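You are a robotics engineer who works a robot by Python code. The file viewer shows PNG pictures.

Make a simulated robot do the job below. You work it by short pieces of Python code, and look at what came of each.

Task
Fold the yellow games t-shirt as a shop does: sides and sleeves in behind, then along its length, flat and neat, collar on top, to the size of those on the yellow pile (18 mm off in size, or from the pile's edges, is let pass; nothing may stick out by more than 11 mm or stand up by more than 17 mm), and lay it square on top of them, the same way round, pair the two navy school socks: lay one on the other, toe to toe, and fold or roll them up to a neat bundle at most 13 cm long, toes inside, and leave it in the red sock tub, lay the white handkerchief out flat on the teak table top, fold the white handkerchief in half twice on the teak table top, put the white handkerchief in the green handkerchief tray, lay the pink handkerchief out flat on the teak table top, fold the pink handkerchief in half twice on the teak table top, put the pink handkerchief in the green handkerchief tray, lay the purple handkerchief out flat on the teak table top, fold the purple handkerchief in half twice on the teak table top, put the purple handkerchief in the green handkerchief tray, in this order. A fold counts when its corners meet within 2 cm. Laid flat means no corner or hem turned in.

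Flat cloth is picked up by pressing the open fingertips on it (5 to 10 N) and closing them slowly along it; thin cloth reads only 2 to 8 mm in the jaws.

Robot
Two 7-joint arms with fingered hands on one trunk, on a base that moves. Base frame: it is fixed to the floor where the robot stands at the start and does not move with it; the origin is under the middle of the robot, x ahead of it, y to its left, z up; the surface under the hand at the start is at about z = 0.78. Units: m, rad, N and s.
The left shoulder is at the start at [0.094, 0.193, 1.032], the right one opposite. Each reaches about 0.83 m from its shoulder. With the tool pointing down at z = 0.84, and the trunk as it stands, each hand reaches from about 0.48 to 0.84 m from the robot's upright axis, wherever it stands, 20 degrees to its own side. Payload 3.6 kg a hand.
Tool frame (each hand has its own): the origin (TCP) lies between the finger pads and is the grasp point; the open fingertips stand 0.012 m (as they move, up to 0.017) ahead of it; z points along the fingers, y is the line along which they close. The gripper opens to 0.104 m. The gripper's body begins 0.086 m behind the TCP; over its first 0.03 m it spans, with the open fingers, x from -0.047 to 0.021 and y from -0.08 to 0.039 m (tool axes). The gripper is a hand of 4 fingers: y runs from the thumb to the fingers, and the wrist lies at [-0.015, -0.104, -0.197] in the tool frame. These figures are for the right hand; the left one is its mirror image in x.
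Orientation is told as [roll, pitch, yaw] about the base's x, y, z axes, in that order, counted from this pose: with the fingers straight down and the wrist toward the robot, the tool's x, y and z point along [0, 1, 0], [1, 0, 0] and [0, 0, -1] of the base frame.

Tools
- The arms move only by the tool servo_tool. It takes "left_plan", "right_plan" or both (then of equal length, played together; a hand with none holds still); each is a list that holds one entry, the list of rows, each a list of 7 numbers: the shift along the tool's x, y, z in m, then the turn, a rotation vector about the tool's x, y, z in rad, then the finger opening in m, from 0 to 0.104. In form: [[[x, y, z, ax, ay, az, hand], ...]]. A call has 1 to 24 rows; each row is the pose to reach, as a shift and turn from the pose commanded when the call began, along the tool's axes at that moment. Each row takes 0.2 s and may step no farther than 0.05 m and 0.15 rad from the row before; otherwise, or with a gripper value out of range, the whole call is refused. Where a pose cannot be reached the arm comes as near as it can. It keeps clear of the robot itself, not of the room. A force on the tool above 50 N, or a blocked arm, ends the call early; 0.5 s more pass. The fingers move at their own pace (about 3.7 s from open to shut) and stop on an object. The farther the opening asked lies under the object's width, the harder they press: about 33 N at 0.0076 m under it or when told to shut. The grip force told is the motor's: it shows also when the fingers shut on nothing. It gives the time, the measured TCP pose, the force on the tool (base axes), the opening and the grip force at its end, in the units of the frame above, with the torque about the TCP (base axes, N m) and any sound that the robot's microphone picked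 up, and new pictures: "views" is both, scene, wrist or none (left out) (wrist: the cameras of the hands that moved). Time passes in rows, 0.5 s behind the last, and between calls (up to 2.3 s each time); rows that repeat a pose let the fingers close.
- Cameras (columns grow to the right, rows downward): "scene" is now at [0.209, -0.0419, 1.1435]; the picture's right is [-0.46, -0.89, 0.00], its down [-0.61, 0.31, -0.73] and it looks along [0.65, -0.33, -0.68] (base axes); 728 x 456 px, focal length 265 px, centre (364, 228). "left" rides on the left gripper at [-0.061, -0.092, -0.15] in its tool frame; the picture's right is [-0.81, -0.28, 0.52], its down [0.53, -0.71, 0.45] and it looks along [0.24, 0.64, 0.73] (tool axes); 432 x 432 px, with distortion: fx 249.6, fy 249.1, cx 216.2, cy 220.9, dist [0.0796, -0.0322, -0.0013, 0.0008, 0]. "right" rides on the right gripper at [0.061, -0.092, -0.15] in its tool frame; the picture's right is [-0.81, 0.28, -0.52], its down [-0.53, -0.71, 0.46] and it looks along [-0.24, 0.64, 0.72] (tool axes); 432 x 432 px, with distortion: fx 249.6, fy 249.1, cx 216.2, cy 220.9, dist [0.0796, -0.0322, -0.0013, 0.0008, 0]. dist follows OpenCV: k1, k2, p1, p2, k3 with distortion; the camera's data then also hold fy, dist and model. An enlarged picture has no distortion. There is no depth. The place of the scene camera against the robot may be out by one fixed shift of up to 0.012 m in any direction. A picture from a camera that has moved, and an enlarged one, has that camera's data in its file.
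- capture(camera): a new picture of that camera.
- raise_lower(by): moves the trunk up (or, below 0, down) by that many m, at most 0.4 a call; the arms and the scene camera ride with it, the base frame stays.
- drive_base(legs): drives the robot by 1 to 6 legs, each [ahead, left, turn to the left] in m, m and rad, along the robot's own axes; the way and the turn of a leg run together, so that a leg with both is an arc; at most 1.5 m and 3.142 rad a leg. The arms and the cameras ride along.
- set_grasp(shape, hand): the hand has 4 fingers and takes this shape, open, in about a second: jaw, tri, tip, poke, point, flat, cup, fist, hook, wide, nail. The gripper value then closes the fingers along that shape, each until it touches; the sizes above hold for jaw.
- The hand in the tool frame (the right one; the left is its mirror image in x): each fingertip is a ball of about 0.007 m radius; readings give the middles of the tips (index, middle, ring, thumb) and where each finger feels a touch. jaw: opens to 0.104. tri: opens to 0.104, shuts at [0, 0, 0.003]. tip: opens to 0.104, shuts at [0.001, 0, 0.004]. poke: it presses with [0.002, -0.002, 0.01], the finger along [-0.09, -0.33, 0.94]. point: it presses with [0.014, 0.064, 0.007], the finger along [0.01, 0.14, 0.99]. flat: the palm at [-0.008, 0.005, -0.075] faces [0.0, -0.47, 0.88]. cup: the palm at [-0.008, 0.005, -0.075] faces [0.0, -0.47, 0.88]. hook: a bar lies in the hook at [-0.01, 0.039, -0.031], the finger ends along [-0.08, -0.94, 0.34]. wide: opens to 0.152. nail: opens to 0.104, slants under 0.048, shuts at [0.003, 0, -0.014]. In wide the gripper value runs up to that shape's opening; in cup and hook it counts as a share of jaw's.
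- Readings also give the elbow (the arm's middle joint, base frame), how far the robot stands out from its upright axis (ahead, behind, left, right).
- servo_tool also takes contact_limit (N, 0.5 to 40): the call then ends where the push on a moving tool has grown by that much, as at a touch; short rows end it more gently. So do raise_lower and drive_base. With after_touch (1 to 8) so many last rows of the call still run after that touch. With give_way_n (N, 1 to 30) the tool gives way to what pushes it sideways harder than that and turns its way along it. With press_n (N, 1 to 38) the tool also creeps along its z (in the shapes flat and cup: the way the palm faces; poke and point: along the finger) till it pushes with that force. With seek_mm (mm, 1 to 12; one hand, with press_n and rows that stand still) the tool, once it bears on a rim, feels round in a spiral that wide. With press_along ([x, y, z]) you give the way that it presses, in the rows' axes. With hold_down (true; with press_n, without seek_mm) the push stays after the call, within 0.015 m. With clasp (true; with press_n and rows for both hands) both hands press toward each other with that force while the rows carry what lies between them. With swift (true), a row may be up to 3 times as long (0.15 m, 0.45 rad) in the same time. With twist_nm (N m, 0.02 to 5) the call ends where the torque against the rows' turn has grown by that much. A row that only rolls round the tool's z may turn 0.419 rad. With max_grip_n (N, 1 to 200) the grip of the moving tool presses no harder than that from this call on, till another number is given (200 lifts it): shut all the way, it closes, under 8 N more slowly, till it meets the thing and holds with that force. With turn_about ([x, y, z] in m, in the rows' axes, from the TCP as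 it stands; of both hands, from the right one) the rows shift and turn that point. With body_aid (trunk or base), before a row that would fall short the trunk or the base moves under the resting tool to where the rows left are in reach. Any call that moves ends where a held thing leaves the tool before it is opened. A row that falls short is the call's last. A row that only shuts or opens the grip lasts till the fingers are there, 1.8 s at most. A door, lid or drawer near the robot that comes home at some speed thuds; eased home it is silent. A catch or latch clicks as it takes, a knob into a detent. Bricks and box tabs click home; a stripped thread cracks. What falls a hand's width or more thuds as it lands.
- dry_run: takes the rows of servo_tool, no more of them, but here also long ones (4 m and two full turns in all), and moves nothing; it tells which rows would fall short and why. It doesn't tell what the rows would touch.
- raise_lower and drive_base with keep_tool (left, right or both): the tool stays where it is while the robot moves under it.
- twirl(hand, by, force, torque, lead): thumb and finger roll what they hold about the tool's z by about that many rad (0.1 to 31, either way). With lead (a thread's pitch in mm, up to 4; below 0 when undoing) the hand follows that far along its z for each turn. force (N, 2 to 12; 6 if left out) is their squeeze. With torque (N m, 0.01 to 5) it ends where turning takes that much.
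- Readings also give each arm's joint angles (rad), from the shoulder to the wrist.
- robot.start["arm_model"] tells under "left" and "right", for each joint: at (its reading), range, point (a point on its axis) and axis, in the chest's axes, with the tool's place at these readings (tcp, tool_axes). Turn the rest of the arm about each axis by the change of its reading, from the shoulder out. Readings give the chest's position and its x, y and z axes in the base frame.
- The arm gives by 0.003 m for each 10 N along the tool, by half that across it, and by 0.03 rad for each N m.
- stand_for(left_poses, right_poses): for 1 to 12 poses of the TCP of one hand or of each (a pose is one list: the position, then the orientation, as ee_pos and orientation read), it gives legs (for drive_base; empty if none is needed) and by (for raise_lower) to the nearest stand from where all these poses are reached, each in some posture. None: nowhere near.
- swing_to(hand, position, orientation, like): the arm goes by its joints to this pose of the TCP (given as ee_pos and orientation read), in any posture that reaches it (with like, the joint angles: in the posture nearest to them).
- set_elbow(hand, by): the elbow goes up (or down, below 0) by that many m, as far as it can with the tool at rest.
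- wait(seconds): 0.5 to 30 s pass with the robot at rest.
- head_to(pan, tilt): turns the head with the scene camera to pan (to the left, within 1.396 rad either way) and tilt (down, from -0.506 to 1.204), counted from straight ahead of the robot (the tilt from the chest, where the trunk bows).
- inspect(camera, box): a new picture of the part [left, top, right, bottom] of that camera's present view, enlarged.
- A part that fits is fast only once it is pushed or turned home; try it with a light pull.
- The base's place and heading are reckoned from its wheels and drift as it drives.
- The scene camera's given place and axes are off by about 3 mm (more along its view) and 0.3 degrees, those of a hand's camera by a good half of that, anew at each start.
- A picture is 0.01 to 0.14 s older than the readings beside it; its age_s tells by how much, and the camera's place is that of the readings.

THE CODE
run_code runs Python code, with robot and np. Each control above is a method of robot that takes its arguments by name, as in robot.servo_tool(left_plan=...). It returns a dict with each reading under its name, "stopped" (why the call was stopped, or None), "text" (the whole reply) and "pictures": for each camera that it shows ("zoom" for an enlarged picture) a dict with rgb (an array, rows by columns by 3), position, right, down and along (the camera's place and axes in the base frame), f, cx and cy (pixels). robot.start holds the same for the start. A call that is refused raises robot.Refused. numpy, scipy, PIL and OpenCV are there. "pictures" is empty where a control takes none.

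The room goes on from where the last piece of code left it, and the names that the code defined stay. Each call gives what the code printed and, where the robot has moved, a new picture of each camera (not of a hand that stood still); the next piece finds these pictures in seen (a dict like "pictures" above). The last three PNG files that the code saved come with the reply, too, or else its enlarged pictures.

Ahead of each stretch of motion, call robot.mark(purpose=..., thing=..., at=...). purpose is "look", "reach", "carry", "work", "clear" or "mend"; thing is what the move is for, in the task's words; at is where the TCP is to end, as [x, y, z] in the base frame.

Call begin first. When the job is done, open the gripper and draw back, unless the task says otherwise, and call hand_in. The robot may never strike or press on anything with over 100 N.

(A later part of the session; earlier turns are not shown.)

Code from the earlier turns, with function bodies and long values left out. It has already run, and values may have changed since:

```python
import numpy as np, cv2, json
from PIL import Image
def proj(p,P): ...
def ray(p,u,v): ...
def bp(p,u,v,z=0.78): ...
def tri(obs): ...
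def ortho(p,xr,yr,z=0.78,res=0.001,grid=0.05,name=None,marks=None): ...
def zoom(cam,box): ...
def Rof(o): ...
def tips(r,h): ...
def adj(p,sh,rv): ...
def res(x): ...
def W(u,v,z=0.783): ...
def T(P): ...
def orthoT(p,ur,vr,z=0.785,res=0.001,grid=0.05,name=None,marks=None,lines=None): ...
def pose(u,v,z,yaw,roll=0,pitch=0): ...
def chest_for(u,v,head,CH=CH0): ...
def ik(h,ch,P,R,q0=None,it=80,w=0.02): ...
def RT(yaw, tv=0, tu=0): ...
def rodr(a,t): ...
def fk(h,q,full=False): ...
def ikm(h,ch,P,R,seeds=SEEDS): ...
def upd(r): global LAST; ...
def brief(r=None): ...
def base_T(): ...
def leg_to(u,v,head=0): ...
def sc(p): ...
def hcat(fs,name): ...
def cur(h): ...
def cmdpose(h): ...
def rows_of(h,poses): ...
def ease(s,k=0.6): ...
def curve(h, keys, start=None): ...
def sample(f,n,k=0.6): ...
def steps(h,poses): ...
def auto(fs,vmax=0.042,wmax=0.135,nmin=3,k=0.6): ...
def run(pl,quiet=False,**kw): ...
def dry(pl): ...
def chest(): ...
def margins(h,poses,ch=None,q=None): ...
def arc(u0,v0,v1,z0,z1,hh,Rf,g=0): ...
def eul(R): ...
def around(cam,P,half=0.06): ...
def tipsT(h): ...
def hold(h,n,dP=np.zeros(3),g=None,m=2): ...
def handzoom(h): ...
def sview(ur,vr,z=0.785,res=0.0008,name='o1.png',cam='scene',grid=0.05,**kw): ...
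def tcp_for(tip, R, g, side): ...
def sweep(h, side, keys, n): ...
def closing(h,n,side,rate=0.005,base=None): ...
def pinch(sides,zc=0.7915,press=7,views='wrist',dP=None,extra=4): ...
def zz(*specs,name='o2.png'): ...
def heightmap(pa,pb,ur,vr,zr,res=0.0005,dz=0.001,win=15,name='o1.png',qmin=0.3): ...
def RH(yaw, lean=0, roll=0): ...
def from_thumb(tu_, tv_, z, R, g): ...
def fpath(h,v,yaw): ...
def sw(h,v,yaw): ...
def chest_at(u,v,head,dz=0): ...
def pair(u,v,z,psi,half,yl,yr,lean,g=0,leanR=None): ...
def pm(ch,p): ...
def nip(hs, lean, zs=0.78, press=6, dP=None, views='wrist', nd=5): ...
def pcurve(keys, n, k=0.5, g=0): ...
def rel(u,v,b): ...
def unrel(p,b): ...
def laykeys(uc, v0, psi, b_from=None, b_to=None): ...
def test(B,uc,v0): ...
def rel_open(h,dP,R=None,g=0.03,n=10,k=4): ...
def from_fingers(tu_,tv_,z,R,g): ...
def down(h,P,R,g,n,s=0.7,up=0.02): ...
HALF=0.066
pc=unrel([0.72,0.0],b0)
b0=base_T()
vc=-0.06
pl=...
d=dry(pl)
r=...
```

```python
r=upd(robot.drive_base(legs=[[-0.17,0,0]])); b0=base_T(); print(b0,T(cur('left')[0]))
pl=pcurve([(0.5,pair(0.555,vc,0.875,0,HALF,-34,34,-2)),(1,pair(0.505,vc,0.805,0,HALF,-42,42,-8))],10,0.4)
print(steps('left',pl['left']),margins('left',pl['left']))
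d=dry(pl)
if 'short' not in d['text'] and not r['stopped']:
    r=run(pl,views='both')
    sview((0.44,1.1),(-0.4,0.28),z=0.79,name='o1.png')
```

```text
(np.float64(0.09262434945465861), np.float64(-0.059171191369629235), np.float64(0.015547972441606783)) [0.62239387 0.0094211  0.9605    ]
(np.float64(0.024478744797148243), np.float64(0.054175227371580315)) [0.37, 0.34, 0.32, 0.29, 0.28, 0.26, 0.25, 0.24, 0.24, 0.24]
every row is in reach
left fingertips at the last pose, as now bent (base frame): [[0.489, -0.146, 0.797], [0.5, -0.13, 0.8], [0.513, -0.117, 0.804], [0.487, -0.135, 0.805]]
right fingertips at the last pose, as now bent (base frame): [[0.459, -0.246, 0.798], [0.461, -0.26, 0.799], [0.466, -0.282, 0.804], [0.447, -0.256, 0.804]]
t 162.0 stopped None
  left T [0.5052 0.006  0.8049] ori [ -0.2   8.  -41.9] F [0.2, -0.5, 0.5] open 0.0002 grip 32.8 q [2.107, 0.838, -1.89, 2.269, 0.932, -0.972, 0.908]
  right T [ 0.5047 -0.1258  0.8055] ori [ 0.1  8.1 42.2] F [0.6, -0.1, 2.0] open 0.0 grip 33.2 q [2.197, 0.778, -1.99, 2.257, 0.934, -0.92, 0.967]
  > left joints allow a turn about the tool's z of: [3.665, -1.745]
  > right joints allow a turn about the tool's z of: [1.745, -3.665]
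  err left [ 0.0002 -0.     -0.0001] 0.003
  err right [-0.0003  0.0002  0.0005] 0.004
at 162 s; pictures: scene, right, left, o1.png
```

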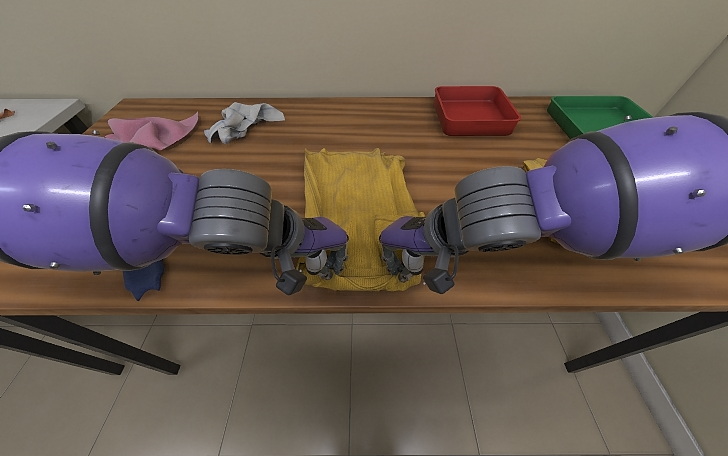

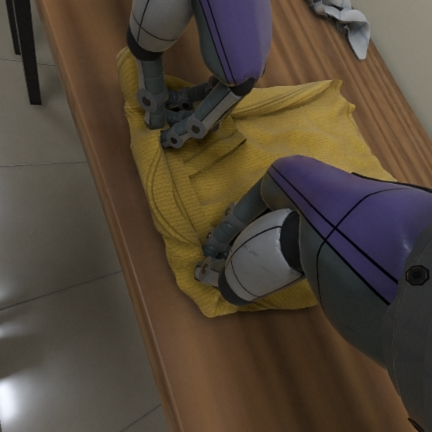

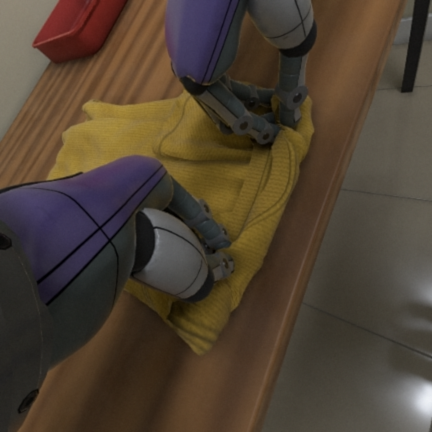

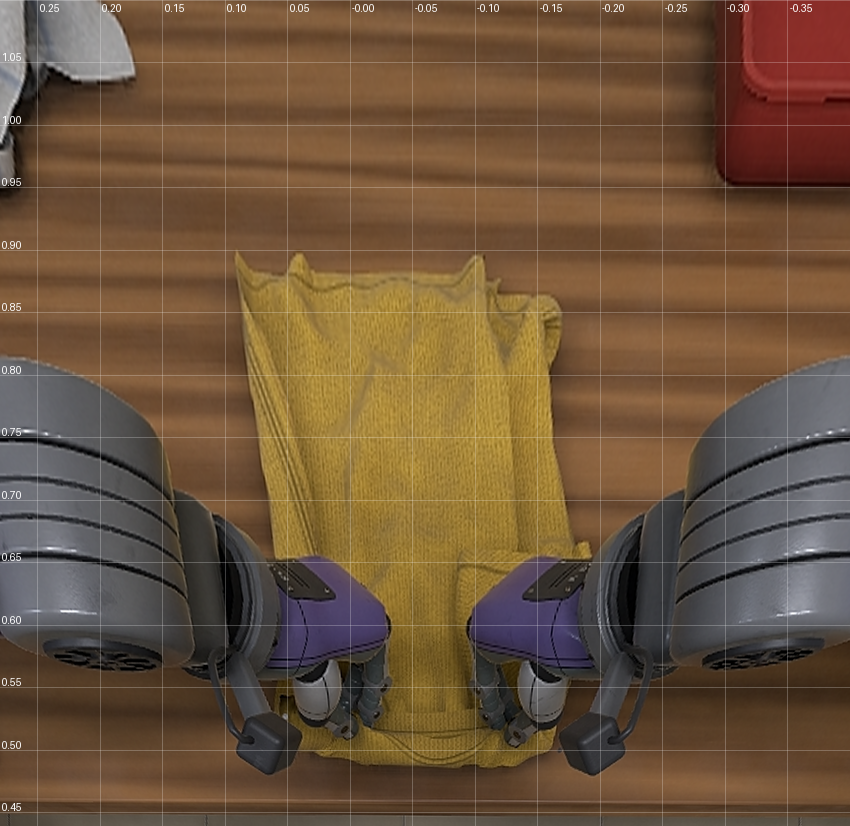

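```python
def relsweep(h,v,yaw):
    return sweep(h,+1,[(3/12,0.512,v,0.803,RH(yaw,-8),0.016),(5/12,0.505,v,0.801,RH(yaw,-8),0.026),(9/12,0.462,v,0.800,RH(yaw*1.25,-14),0.03),(1,0.452,v,0.85,RH(yaw*1.25,-14),0.03)],12)
pl={'left':relsweep('left',-0.003,-42),'right':relsweep('right',-0.117,42)}
for h,v,yaw in(('left',0.17,-45),('right',-0.29,45)):
    pl[h]+=sample(curve(h,[(1,W(0.56,v,0.95),RH(yaw,0),0.04)],start=pl[h][-1]),9,0.4)
print(steps('left',pl['left']),margins('left',pl['left']))
d=dry(pl)
robot.mark(purpose='mend',thing='yellow games t-shirt',at=list(pl['right'][-1][0]))
if 'short' not in d['text']:
    r=run(pl,views='both')
    z=sview((0.42,0.98),(-0.33,0.22),z=0.79,res=0.0007,name='o1.png'); Image.fromarray(z['rgb']).save('o2.png')
```

```text
(np.float64(0.029641077880211236), np.float64(0.05274916111342864)) [0.24, 0.23, 0.23, 0.21, 0.19, 0.18, 0.16, 0.13, 0.13, 0.1, 0.07, 0.05, 0.06, 0.08, 0.1, 0.14, 0.2, 0.25, 0.31, 0.37, 0.41]
every row is in reach
left fingertips at the last pose, as now bent (base frame): [[0.586, -0.004, 0.944], [0.597, 0.012, 0.946], [0.611, 0.025, 0.949], [0.583, 0.009, 0.951]]
right fingertips at the last pose, as now bent (base frame): [[0.468, -0.419, 0.944], [0.47, -0.432, 0.945], [0.476, -0.454, 0.949], [0.456, -0.429, 0.948]]
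t 166.6 stopped None
  left T [0.5597 0.1699 0.9508] ori [  0.    0.1 -45.2] F [0.1, -0.3, 0.2] open 0.0389 grip 0.1 q [2.375, 1.358, -1.7, 2.098, 1.7, -0.993, -0.052]
  right T [ 0.5599 -0.2903  0.9499] ori [ 0.   0.  44.7] F [-0.2, -0.3, 0.4] open 0.039 grip 0.1 q [2.512, 1.325, -1.861, 2.101, 1.703, -0.946, -0.026]
  > left joints allow a turn about the tool's z of: [3.142, -2.793]
  > right joints allow a turn about the tool's z of: [2.967, -3.142]
  err left [-0.0003 -0.0001  0.0008] 0.004
  err right [-0.0001 -0.0003 -0.0001] 0.005
at 167 s; pictures: scene, right, left, o1.png, o2.png
```

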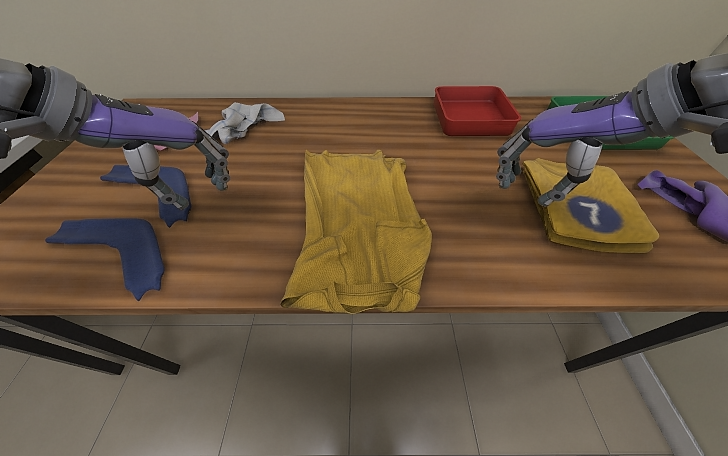

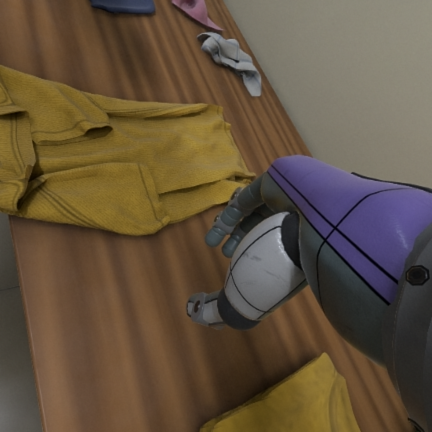

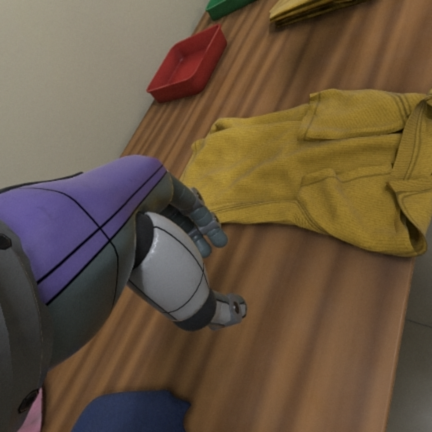

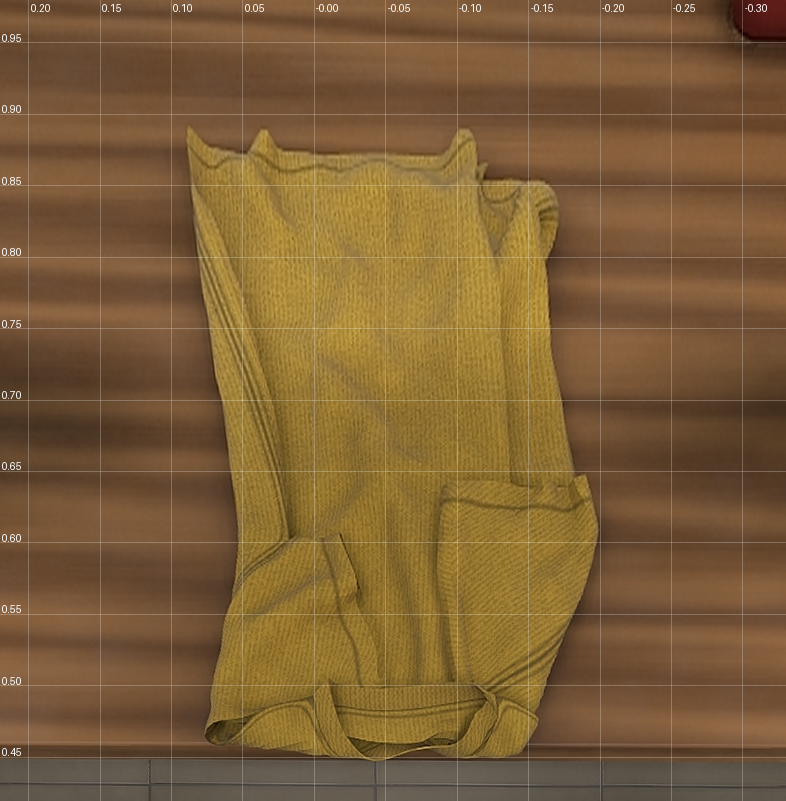

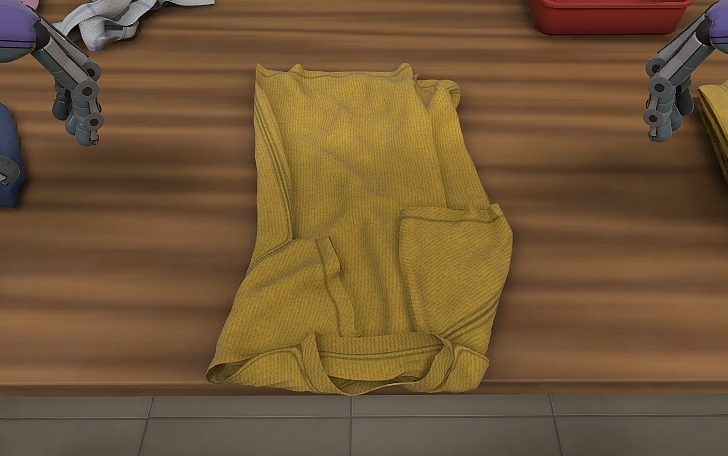

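```python
Q1=sc(zoom('scene',[345,135,445,198])); Q2=zoom('right',[185,140,275,230]); Q3=zoom('left',[170,100,290,220])
```

```text
at 167 s; pictures: 209_zoom.png, 210_zoom.png, 211_zoom.png
```

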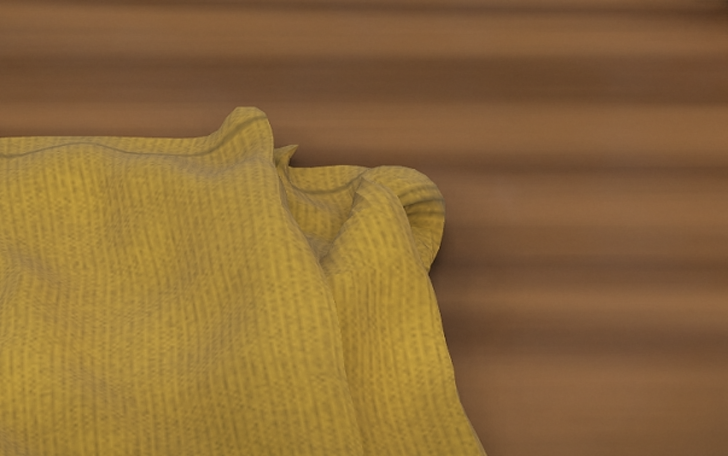

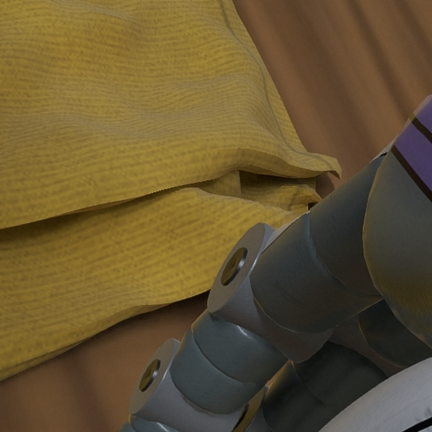

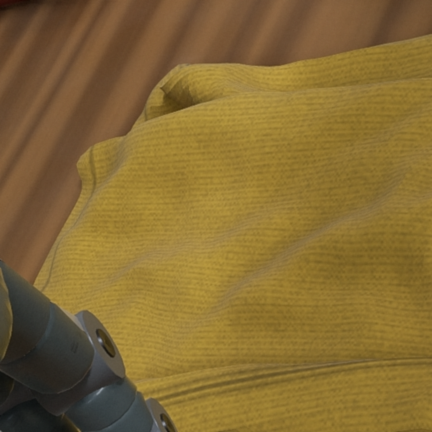

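```python
g=0.042
RL=RH(-5,0); RR=RH(0,0)
PL=from_fingers(0.862,0.064,0.822,RL,g); PR=from_fingers(0.841,-0.146,0.822,RR,g)
fL=curve('left',[(0.7,PL+W(-0.02,0.01,0.05),RH(-10,0),g),(1,PL,RL,g)])
fR=curve('right',[(0.7,PR+W(-0.02,-0.015,0.05),RH(5,0),g),(1,PR,RR,g)])
app=auto({'left':fL,'right':fR},nmin=9); print(len(app['left']))
nx=[pair(0.82,-0.04,0.793,0,0.105,-5,0,0),pair(0.76,-0.05,0.95,0,0.15,-5,5,0),pair(0.66,-0.05,1.15,0,0.15,-10,10,10),pair(0.60,-0.06,1.31,0,0.16,-15,15,20)]
d=dry({h:app[h]+[p[h] for p in nx] for h in app})
robot.mark(purpose='mend',thing='yellow games t-shirt',at=list(PR))
if 'short' not in d['text']:
    r=run(app,views='both')
    orthoT(r['pictures']['left'],(0.76,0.92),(-0.02,0.14),z=0.79,res=0.0004,grid=0.02,name='a.png',marks=tipsT('left'))
    orthoT(r['pictures']['right'],(0.76,0.92),(-0.22,-0.06),z=0.79,res=0.0004,grid=0.02,name='b.png',marks=tipsT('right'))
    hcat(['a.png','b.png'],'o1.png')
```

```text
14
every row is in reach
left fingertips at the last pose, as now bent (base frame): [[0.624, -0.084, 1.315], [0.633, -0.069, 1.315], [0.64, -0.054, 1.319], [0.583, -0.053, 1.297]]
right fingertips at the last pose, as now bent (base frame): [[0.545, -0.367, 1.315], [0.545, -0.384, 1.315], [0.543, -0.401, 1.319], [0.494, -0.372, 1.297]]
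t 169.9 stopped None
  left T [0.8349 0.0661 0.8258] ori [ 0.  -0.4 -5.2] F [0.1, -0.2, 0.0] open 0.0409 grip 0.1 q [2.087, 0.351, -1.834, 0.892, 1.33, -0.761, 0.648]
  right T [ 0.8119 -0.145   0.8249] ori [-0.1  0.1  0.1] F [-0.2, -0.1, 0.5] open 0.0409 grip 0.1 q [2.161, 0.269, -1.972, 1.014, 1.251, -0.813, 0.991]
  > left joints allow a turn about the tool's z of: [0.524, -0.873]
  > right joints allow a turn about the tool's z of: [0.873, -0.873]
  err left [ 0.0008 -0.0003  0.0003] 0.008
  err right [-0.0011  0.001  -0.0006] 0.003
at 170 s; pictures: scene, right, left, o1.png
```

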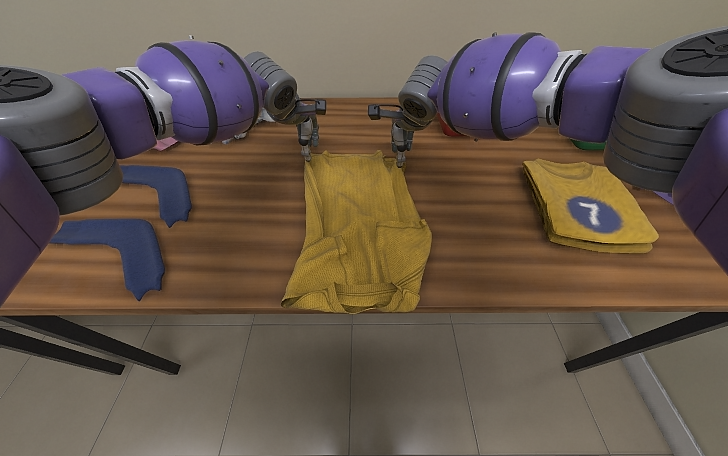

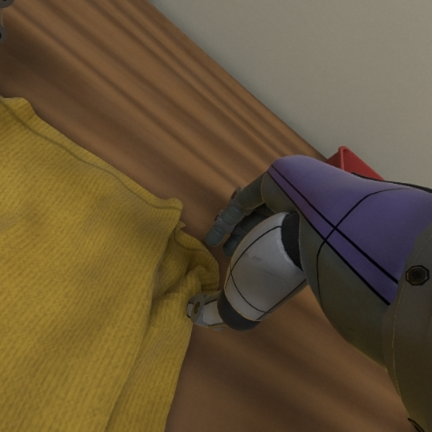

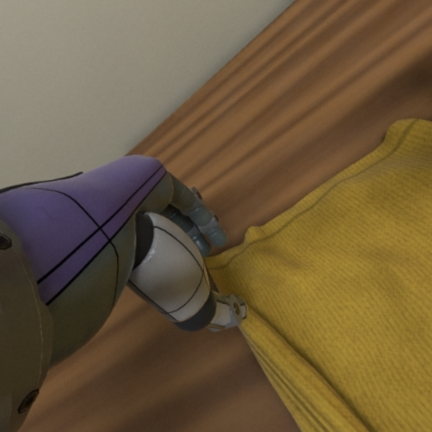

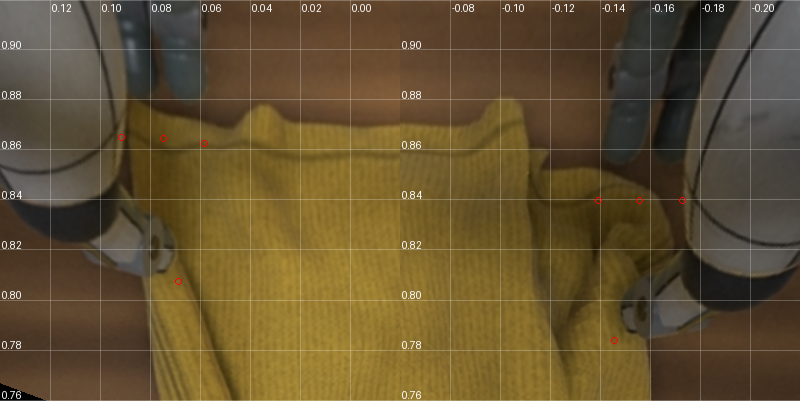

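```python
r=pinch({'left':-1,'right':-1},zc=0.7925,press=7,views='none')
ok=min(r['left_gripper_force'],r['right_gripper_force'])>20 and not r['stopped']
if ok:
    pl=pcurve([(0.5,pair(0.78,-0.045,0.88,0,0.125,-5,3,0)),(1,pair(0.74,-0.05,0.97,0,0.145,-7,7,2))],8)
    r=run(pl,views='both')
```

```text
t 173.8 stopped None
  left T [0.811  0.0678 0.7933] ori [-0.2 -0.6 -4.8] F [1.4, -1.4, 7.2] open 0.0043 grip 32.8 q [2.046, 0.421, -1.852, 1.045, 1.176, -0.735, 0.822]
  right T [ 0.7884 -0.1443  0.7929] ori [ 0.1 -0.5  0.1] F [2.0, -0.6, 8.8] open 0.0046 grip 33.2 q [2.117, 0.321, -1.984, 1.148, 1.094, -0.801, 1.155]
  > left joints allow a turn about the tool's z of: [0.698, -1.047]
  > right joints allow a turn about the tool's z of: [1.047, -0.524]
  err left [ 0.0015 -0.0007  0.0008] 0.009
  err right [0.002  0.0008 0.0004] 0.012
t 176.0 stopped None
  left T [0.7403 0.0952 0.9675] ori [ 0.3 -1.6 -7.3] F [0.0, -0.3, -0.1] open 0.0 grip 33.1 q [2.398, 0.735, -1.775, 1.581, 1.278, -1.054, 0.84]
  right T [ 0.7403 -0.1954  0.9684] ori [-0.1 -1.5  7.1] F [0.0, -0.2, 0.2] open 0.0004 grip 33.4 q [2.464, 0.646, -1.873, 1.562, 1.316, -1.011, 0.909]
  > left joints allow a turn about the tool's z of: [1.571, -1.92]
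  > right joints allow a turn about the tool's z of: [1.92, -1.571]
  err left [ 0.0003  0.0002 -0.0025] 0.01
  err right [ 0.0003 -0.0004 -0.0016] 0.009
at 176 s; pictures: scene, right, left
```

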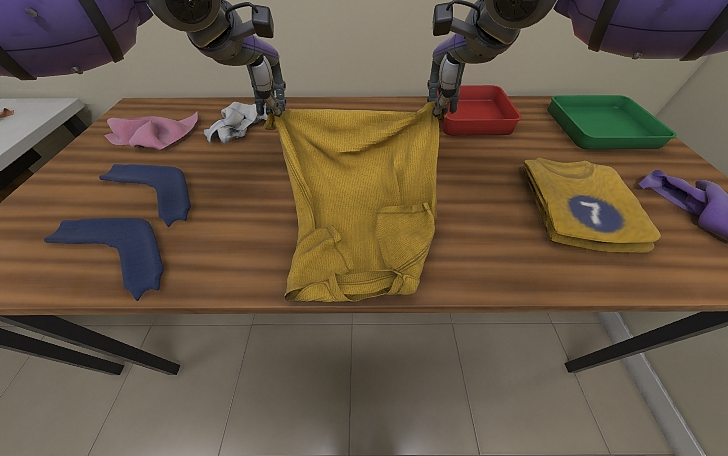

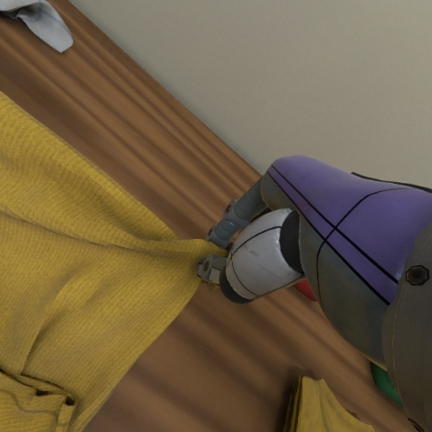

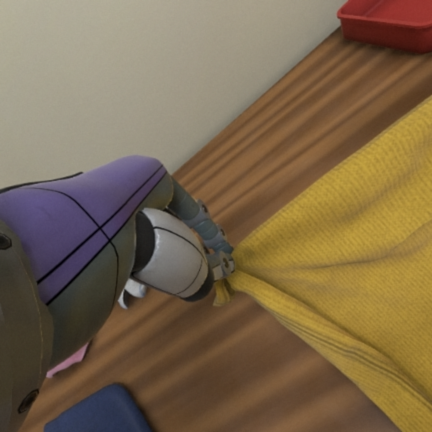

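```python
HALF=0.148
pl=pcurve([(0.5,pair(0.66,-0.055,1.14,0,HALF,-10,10,10)),(1,pair(0.60,-0.06,1.29,0,HALF,-15,15,20))],12)
d=dry(pl)
if 'short' not in d['text']:
    r=run(pl,views='both')
```

```text
every row is in reach
left fingertips at the last pose, as now bent (base frame): [[0.613, -0.09, 1.29], [0.61, -0.069, 1.289], [0.618, -0.054, 1.29], [0.602, -0.082, 1.292]]
right fingertips at the last pose, as now bent (base frame): [[0.536, -0.356, 1.289], [0.524, -0.373, 1.289], [0.524, -0.39, 1.289], [0.521, -0.358, 1.289]]
t 179.2 stopped None
  left T [0.6003 0.0879 1.2908] ori [ -0.1 -19.9 -14.8] F [0.1, -0.6, -0.4] open 0.0 grip 32.9 q [2.702, 0.819, -1.126, 1.742, 1.459, -1.588, 0.714]
  right T [ 0.5996 -0.2086  1.2893] ori [  0.  -20.   14.8] F [0.0, 0.2, 0.2] open 0.0002 grip 33.3 q [2.676, 0.792, -1.098, 1.745, 1.438, -1.599, 0.724]
  > left joints allow a turn about the tool's z of: [1.745, -1.047]
  > right joints allow a turn about the tool's z of: [1.047, -1.745]
  err left [ 0.0003 -0.0001  0.0008] 0.004
  err right [-0.0004 -0.0006 -0.0007] 0.004
at 179 s; pictures: scene, right, left
```

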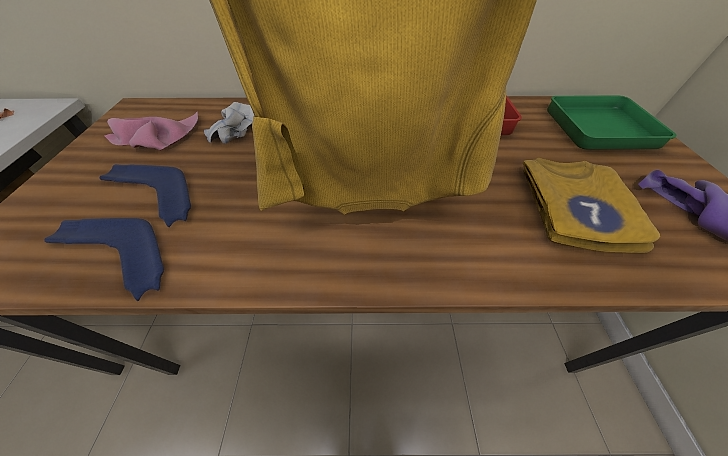

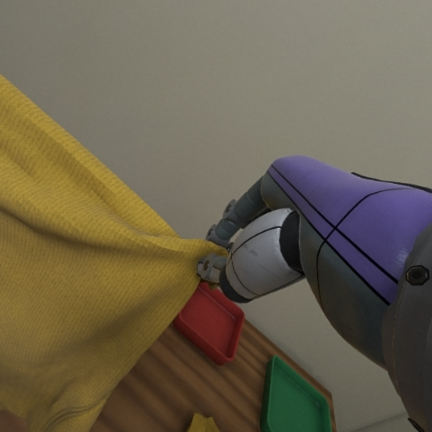

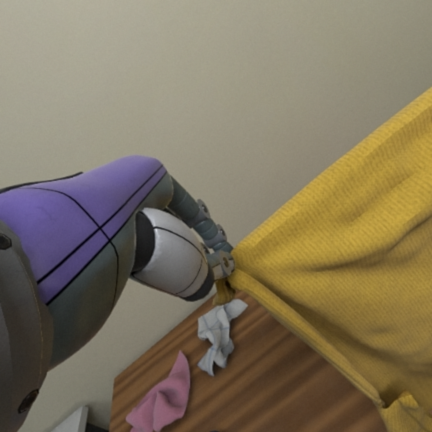

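```python
r=upd(robot.drive_base(legs=[[-0.11,-0.06,0]])); b0=base_T(); print(b0,T(cur('left')[0]))
pl=pcurve([(0.15,pair(0.475,-0.125,1.245,0,HALF,-15,15,16)),(0.4,pair(0.495,-0.075,1.185,0,HALF,-15,15,13)),(0.65,pair(0.585,-0.05,1.125,0,HALF,-12,12,10)),(1,pair(0.725,-0.05,1.0,0,HALF,-8,8,5))],15,0.4)
print(steps('left',pl['left']),margins('left',pl['left']),margins('right',pl['right']))
d=dry(pl)
if 'short' not in d['text'] and not r['stopped']:
    r=run(pl,views='both')
```

```text
(np.float64(-0.017958432484788577), np.float64(-0.1216091472821403), np.float64(-0.32822670463688747)) [0.4915872  0.02834157 1.2911    ]
(np.float64(0.03995570612930696), np.float64(0.0255365992177208)) [0.34, 0.32, 0.33, 0.35, 0.38, 0.42, 0.45, 0.5, 0.55, 0.6, 0.64, 0.69, 0.73, 0.77, 0.81] [0.34, 0.33, 0.34, 0.35, 0.37, 0.39, 0.43, 0.46, 0.51, 0.55, 0.6, 0.65, 0.7, 0.74, 0.68]
every row is in reach
left fingertips at the last pose, as now bent (base frame): [[0.738, -0.112, 0.995], [0.732, -0.091, 0.998], [0.739, -0.075, 1.0], [0.726, -0.106, 1.001]]
right fingertips at the last pose, as now bent (base frame): [[0.661, -0.381, 0.996], [0.646, -0.396, 0.999], [0.645, -0.413, 0.999], [0.647, -0.381, 1.0]]
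t 187.3 stopped None
  left T [0.7253 0.0979 0.9993] ori [ 0.2 -5.  -8.1] F [-0.4, -0.4, 0.0] open 0.0 grip 33.7 q [2.173, 0.595, -1.337, 1.028, 1.246, -1.103, 0.316]
  right T [ 0.7256 -0.1973  0.9988] ori [ 0.  -5.1  8. ] F [-0.4, 0.2, 0.3] open 0.0002 grip 32.8 q [2.196, 0.298, -1.379, 0.974, 1.121, -1.141, 0.572]
  > left joints allow a turn about the tool's z of: [0.524, -1.222]
  > right joints allow a turn about the tool's z of: [0.873, -0.698]
  err left [ 0.0003 -0.0001 -0.0007] 0.004
  err right [ 0.0006  0.0007 -0.0012] 0.002
at 187 s; pictures: scene, right, left
```

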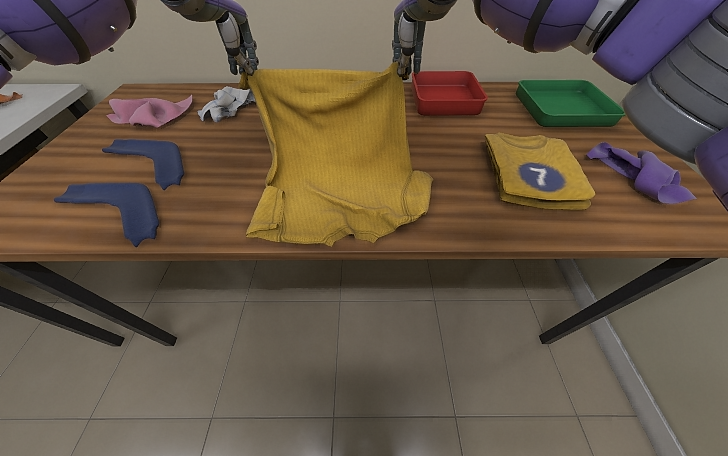

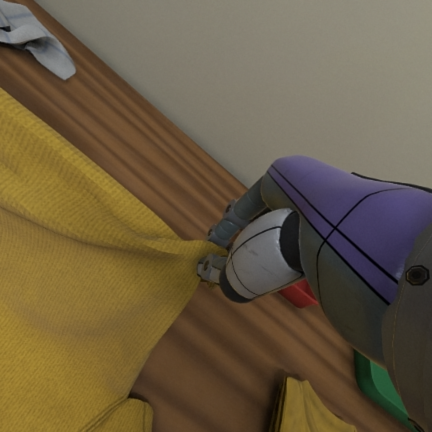

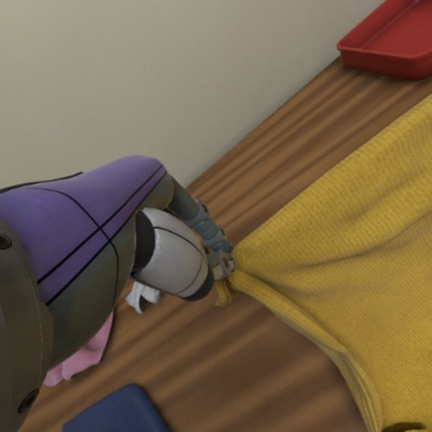

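```python
r=upd(robot.drive_base(legs=[leg_to(0.255,-0.055,0)],keep_tool='both')); brief(r); b0=base_T(); print(b0)
z=sview((0.44,0.80),(-0.38,0.26),z=0.786,res=0.0007,name='o1.png'); Image.fromarray(z['rgb']).save('o2.png')
```

```text
t 194.3 stopped None
  left T [0.7175 0.0946 0.9998] ori [ 0.2 -5.1 -7.9] F [0.0, -0.5, 0.0] open 0.0 grip 32.7 q [2.238, 1.063, -1.36, 2.363, 1.143, -1.459, 1.173]
  right T [ 0.7164 -0.2011  0.9998] ori [ 0.1 -5.   8.2] F [-0.2, 0.3, 0.6] open 0.0002 grip 32.9 q [2.239, 1.03, -1.361, 2.358, 1.143, -1.463, 1.189]
(np.float64(0.2502609593222035), np.float64(-0.05481926886716412), np.float64(-0.09904358658455796))
at 195 s; pictures: scene, right, left, o1.png, o2.png
```

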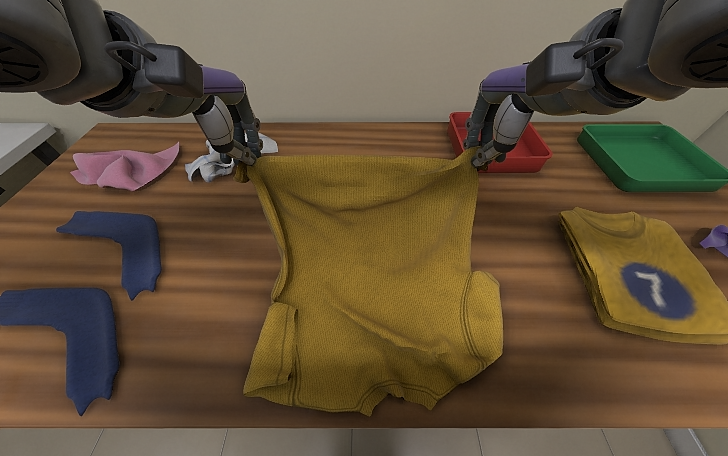

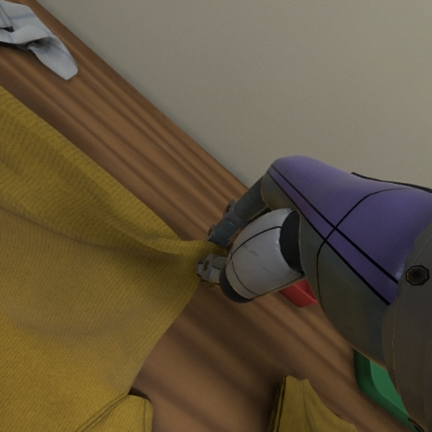

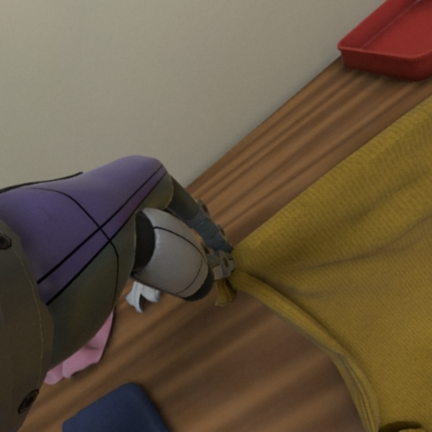

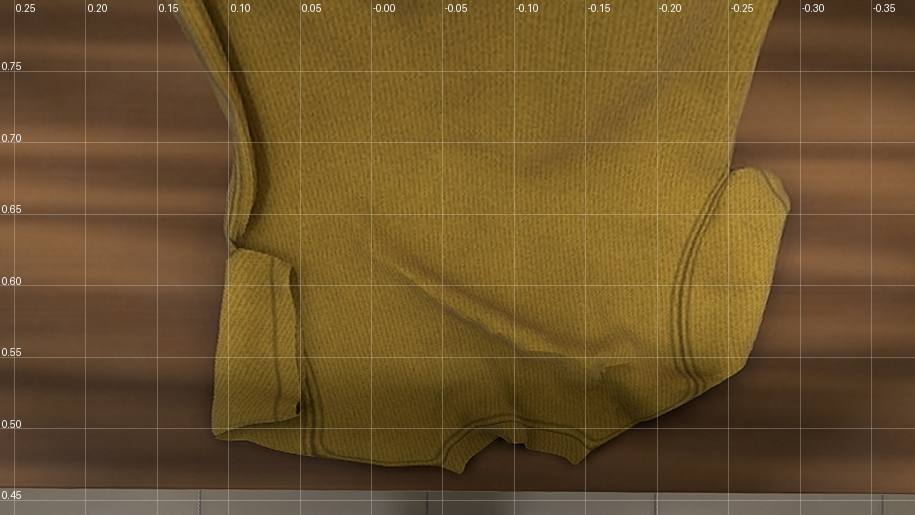

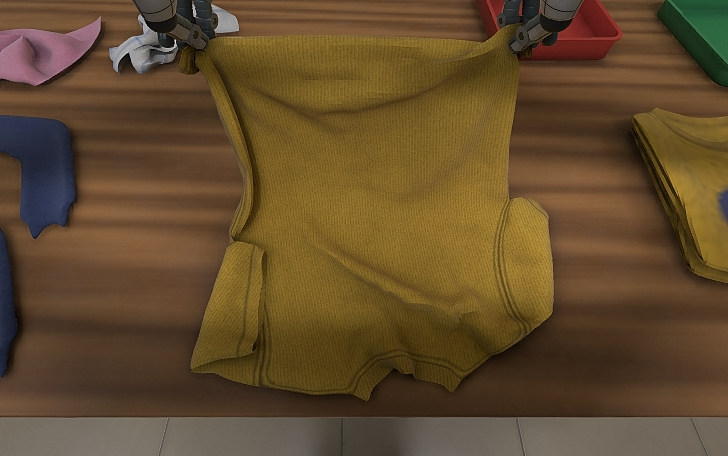

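```python
pl=pcurve([(0.4,pair(0.87,-0.062,0.90,0,HALF,-8,8,15)),(0.75,pair(1.005,-0.068,0.845,0,HALF,-8,8,28)),(1,pair(0.997,-0.068,0.803,0,HALF,-8,8,28))],14,0.4)
print(steps('left',pl['left']),margins('left',pl['left']))
d=dry(pl)
if 'short' not in d['text']:
    r=run(pl,views='both')
    z=sview((0.44,1.1),(-0.38,0.26),z=0.786,res=0.0008,name='o1.png')
```

```text
(np.float64(0.04581453308428897), np.float64(0.05663330553343621)) [0.19, 0.24, 0.31, 0.4, 0.5, 0.62, 0.79, 0.99, 0.99, 0.95, 0.94, 0.92, 0.92, 0.92]
every row is in reach
left fingertips at the last pose, as now bent (base frame): [[0.994, -0.203, 0.805], [0.989, -0.182, 0.802], [0.995, -0.166, 0.804], [0.982, -0.196, 0.805]]
right fingertips at the last pose, as now bent (base frame): [[0.918, -0.471, 0.805], [0.902, -0.488, 0.802], [0.901, -0.504, 0.803], [0.902, -0.472, 0.802]]
t 198.1 stopped None
  left T [0.997  0.0801 0.8035] ori [  0.2 -27.9  -7.9] F [0.0, -0.5, 0.5] open 0.0 grip 33.1 q [1.714, 0.576, -1.442, 1.267, 0.185, -0.588, 1.26]
  right T [ 0.9971 -0.2159  0.8029] ori [  0.  -28.    8.1] F [-0.1, -0.1, 0.8] open 0.0002 grip 32.7 q [1.705, 0.606, -1.426, 1.257, 0.213, -0.536, 1.218]
  > left joints allow a turn about the tool's z of: [1.222, -1.745]
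  > right joints allow a turn about the tool's z of: [1.745, -1.222]
  err left [-0.      0.0001  0.0005] 0.005
  err right [ 0.0001  0.0001 -0.0001] 0.002
at 198 s; pictures: scene, right, left, o1.png
```

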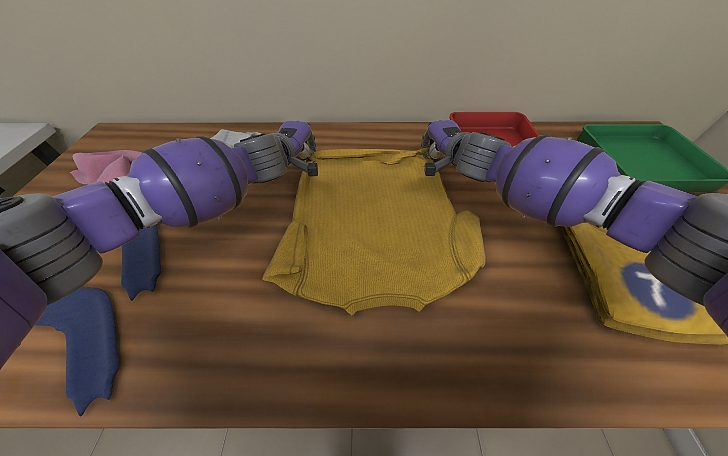

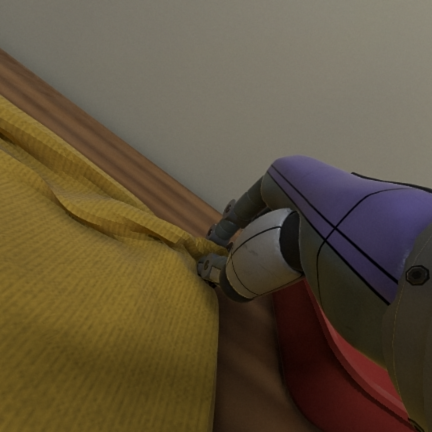

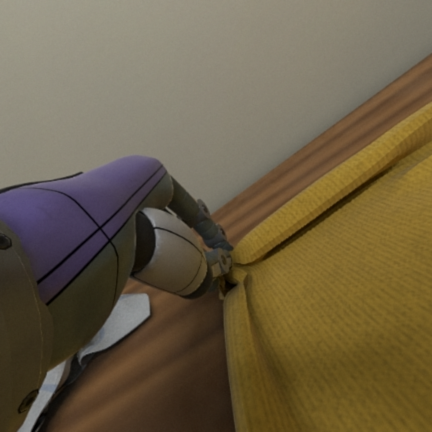

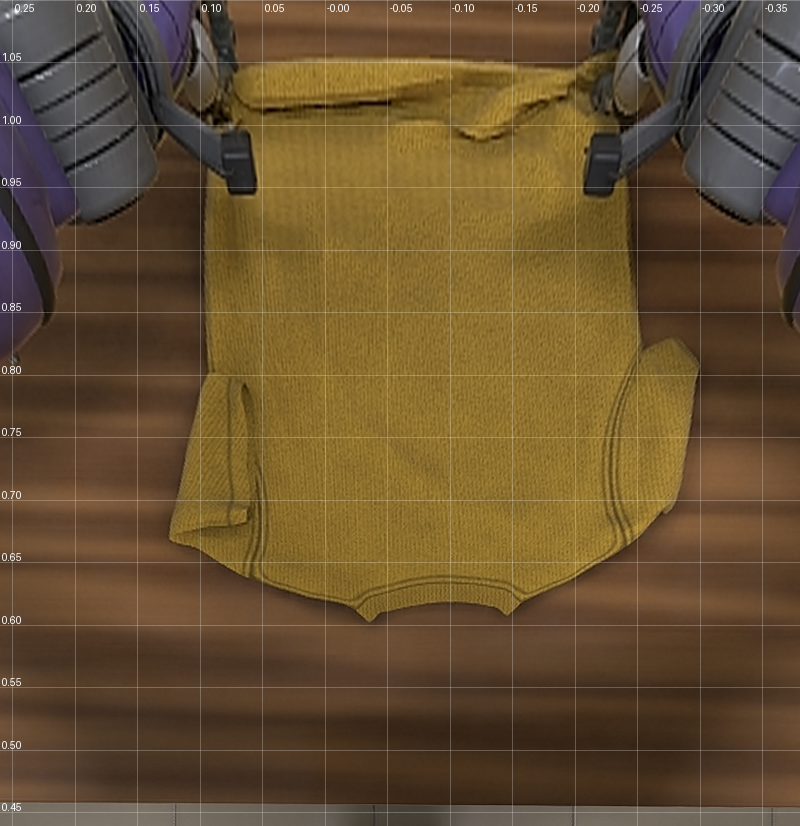

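```python
zoom('scene',[295,125,445,195]); zz(('left',[200,90,432,322]),('right',[0,90,232,322])); z=zoom('scene',[295,125,445,195]); Image.fromarray(z['rgb']).save('o1.png')
```

```text
at 198 s; pictures: o2.png, o1.png
```

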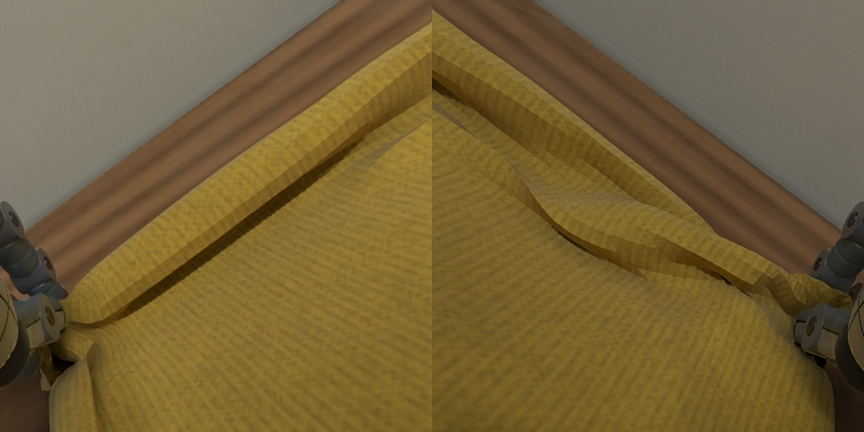

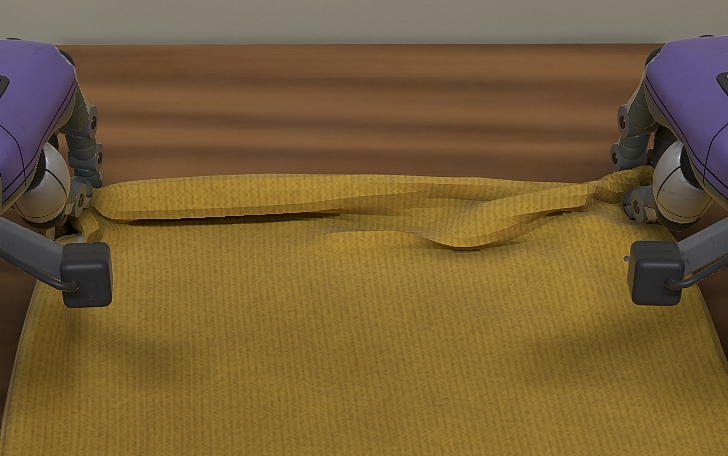

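```python
g=0.034
RL=RH(-92,0); RR=RH(85,0)
PL=from_fingers(0.699,0.070,0.818,RL,g); PR=from_thumb(0.708,-0.276,0.818,RR,0.038)
def rel_go(h,P,R,g,via,n):
    P0,R0_=cur(h); k=3.5/n
    f=curve(h,[(k,P0+W(0.006,0,0.004),R0_,0.028),(k+3/n,P0+W(0.008,0,0.055),R0_,g),(0.8,via,R,g),(1,P,R,g)],start=(P0,R0_,0.013))
    return [f((i+1)/n) for i in range(n)]
pl={'left':rel_go('left',PL,RL,g,PL+W(0.05,0.01,0.055),24),'right':rel_go('right',PR,RR,0.038,PR+W(0.05,0.0,0.055),24)}
print(steps('left',pl['left']),steps('right',pl['right']))
nx={'left':[(W(0.62,0.16,0.82),RH(-90,-10),0),(W(0.57,0.17,0.80),RH(-90,-10),0)],'right':[(W(0.63,-0.25,0.81),RH(85,0),0),(W(0.58,-0.25,0.80),RH(85,0),0)]}
d=dry({h:pl[h]+nx[h] for h in pl})
robot.mark(purpose='mend',thing='yellow games t-shirt',at=list(PR))
if 'short' not in d['text']:
    r=run(pl,views='both')
    orthoT(r['pictures']['left'],(0.63,0.83),(0.0,0.16),z=0.79,res=0.0004,grid=0.02,name='a.png',marks=tipsT('left'))
    orthoT(r['pictures']['right'],(0.63,0.83),(-0.32,-0.16),z=0.79,res=0.0004,grid=0.02,name='b.png',marks=tipsT('right'))
    hcat(['a.png','b.png'],'o1.png')
```

```text
(np.float64(0.027533846856317722), np.float64(0.1207041648419924)) (np.float64(0.02642572052795613), np.float64(0.11145616940487686))
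every row is in reach
left fingertips at the last pose, as now bent (base frame): [[0.586, 0.0, 0.79], [0.607, 0.014, 0.802], [0.622, 0.002, 0.798], [0.59, 0.007, 0.799]]
right fingertips at the last pose, as now bent (base frame): [[0.49, -0.381, 0.795], [0.502, -0.399, 0.799], [0.519, -0.404, 0.799], [0.488, -0.395, 0.8]]
t 203.2 stopped None
  left T [0.7003 0.0949 0.8205] ori [  0.1   0.  -92.2] F [0.1, -0.1, 0.2] open 0.0332 grip 0.0 q [2.047, 1.038, -1.751, 1.862, 2.002, -0.92, -1.007]
  right T [ 0.7102 -0.2501  0.8217] ori [-0.1  0.  85.1] F [-0.3, -0.3, 0.5] open 0.0362 grip 0.1 q [2.082, 1.117, -1.789, 1.831, 2.035, -0.901, -1.018]
  > left joints allow a turn about the tool's z of: [2.618, -3.142]
  > right joints allow a turn about the tool's z of: [3.142, -2.618]
  err left [ 0.0004  0.0009 -0.001 ] 0.004
  err right [-0.     -0.      0.0002] 0.003
at 203 s; pictures: scene, right, left, o1.png
```

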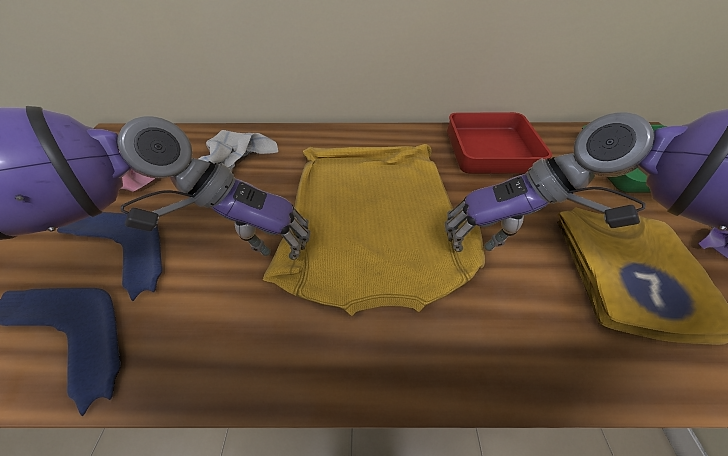

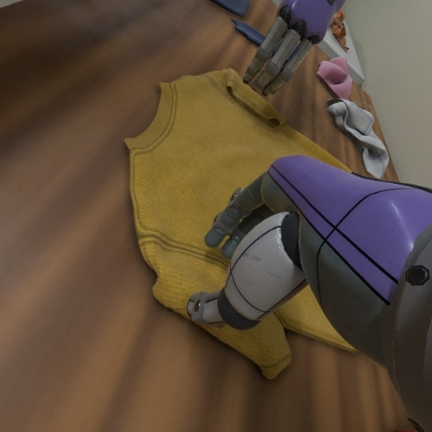

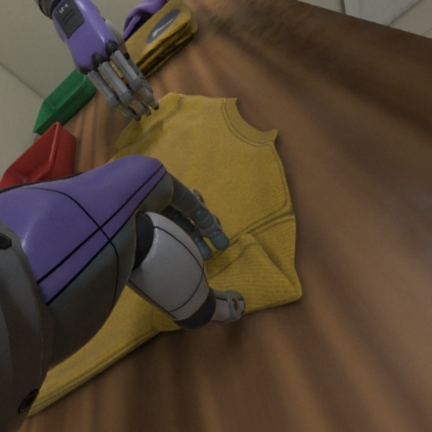

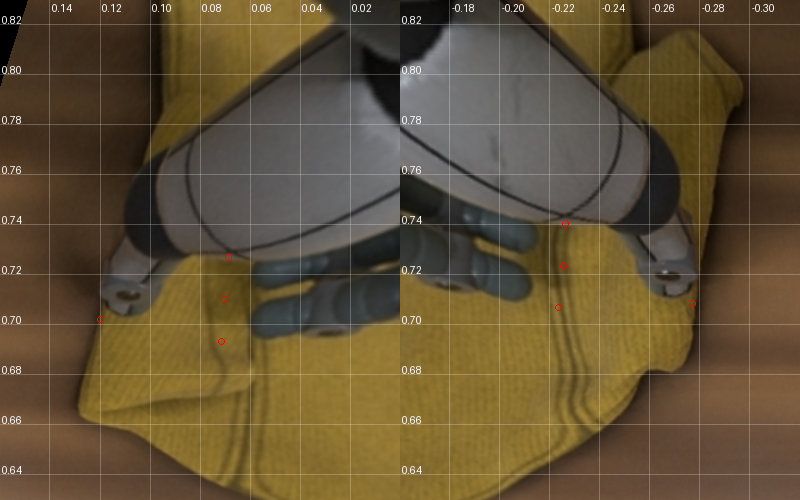

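```python
P,R=cur('left'); dl=W(-0.008,-0.004,0.7968-P[2])
L=hold('left',4,dl,m=4)+closing('left',10,-1,base=(P+dl,R))
dr=W(-0.008,0.008,0.7945-cur('right')[0][2])
pl={'left':L,'right':hold('right',len(L),dr,m=5)}
r=run(pl,views='both')
print(np.round(tipsT('left'),4))
zz(('left',[140,190,330,380]),('right',[170,30,310,170]))
```

```text
t 206.5 stopped None
  left T [0.6931 0.1122 0.7974] ori [  0.1  -0.1 -92.2] F [-0.7, -0.8, 1.2] open 0.0032 grip 32.4 q [2.025, 1.077, -1.789, 1.857, 2.014, -0.888, -1.084]
  right T [ 0.7024 -0.2418  0.7946] ori [-0.1  0.  85.1] F [-0.3, 0.2, 1.2] open 0.0374 grip 0.1 q [2.061, 1.1, -1.843, 1.847, 2.009, -0.824, -1.018]
  > left joints allow a turn about the tool's z of: [2.618, -3.142]
  > right joints allow a turn about the tool's z of: [3.142, -2.618]
  err left [-0.     -0.0003  0.0006] 0.002
  err right [0.0002 0.0003 0.0001] 0.0
[[0.6857 0.1001 0.7928]
 [0.7051 0.1018 0.794 ]
 [0.7197 0.106  0.7966]
 [0.6923 0.11   0.7988]]
at 207 s; pictures: scene, right, left, o2.png
```

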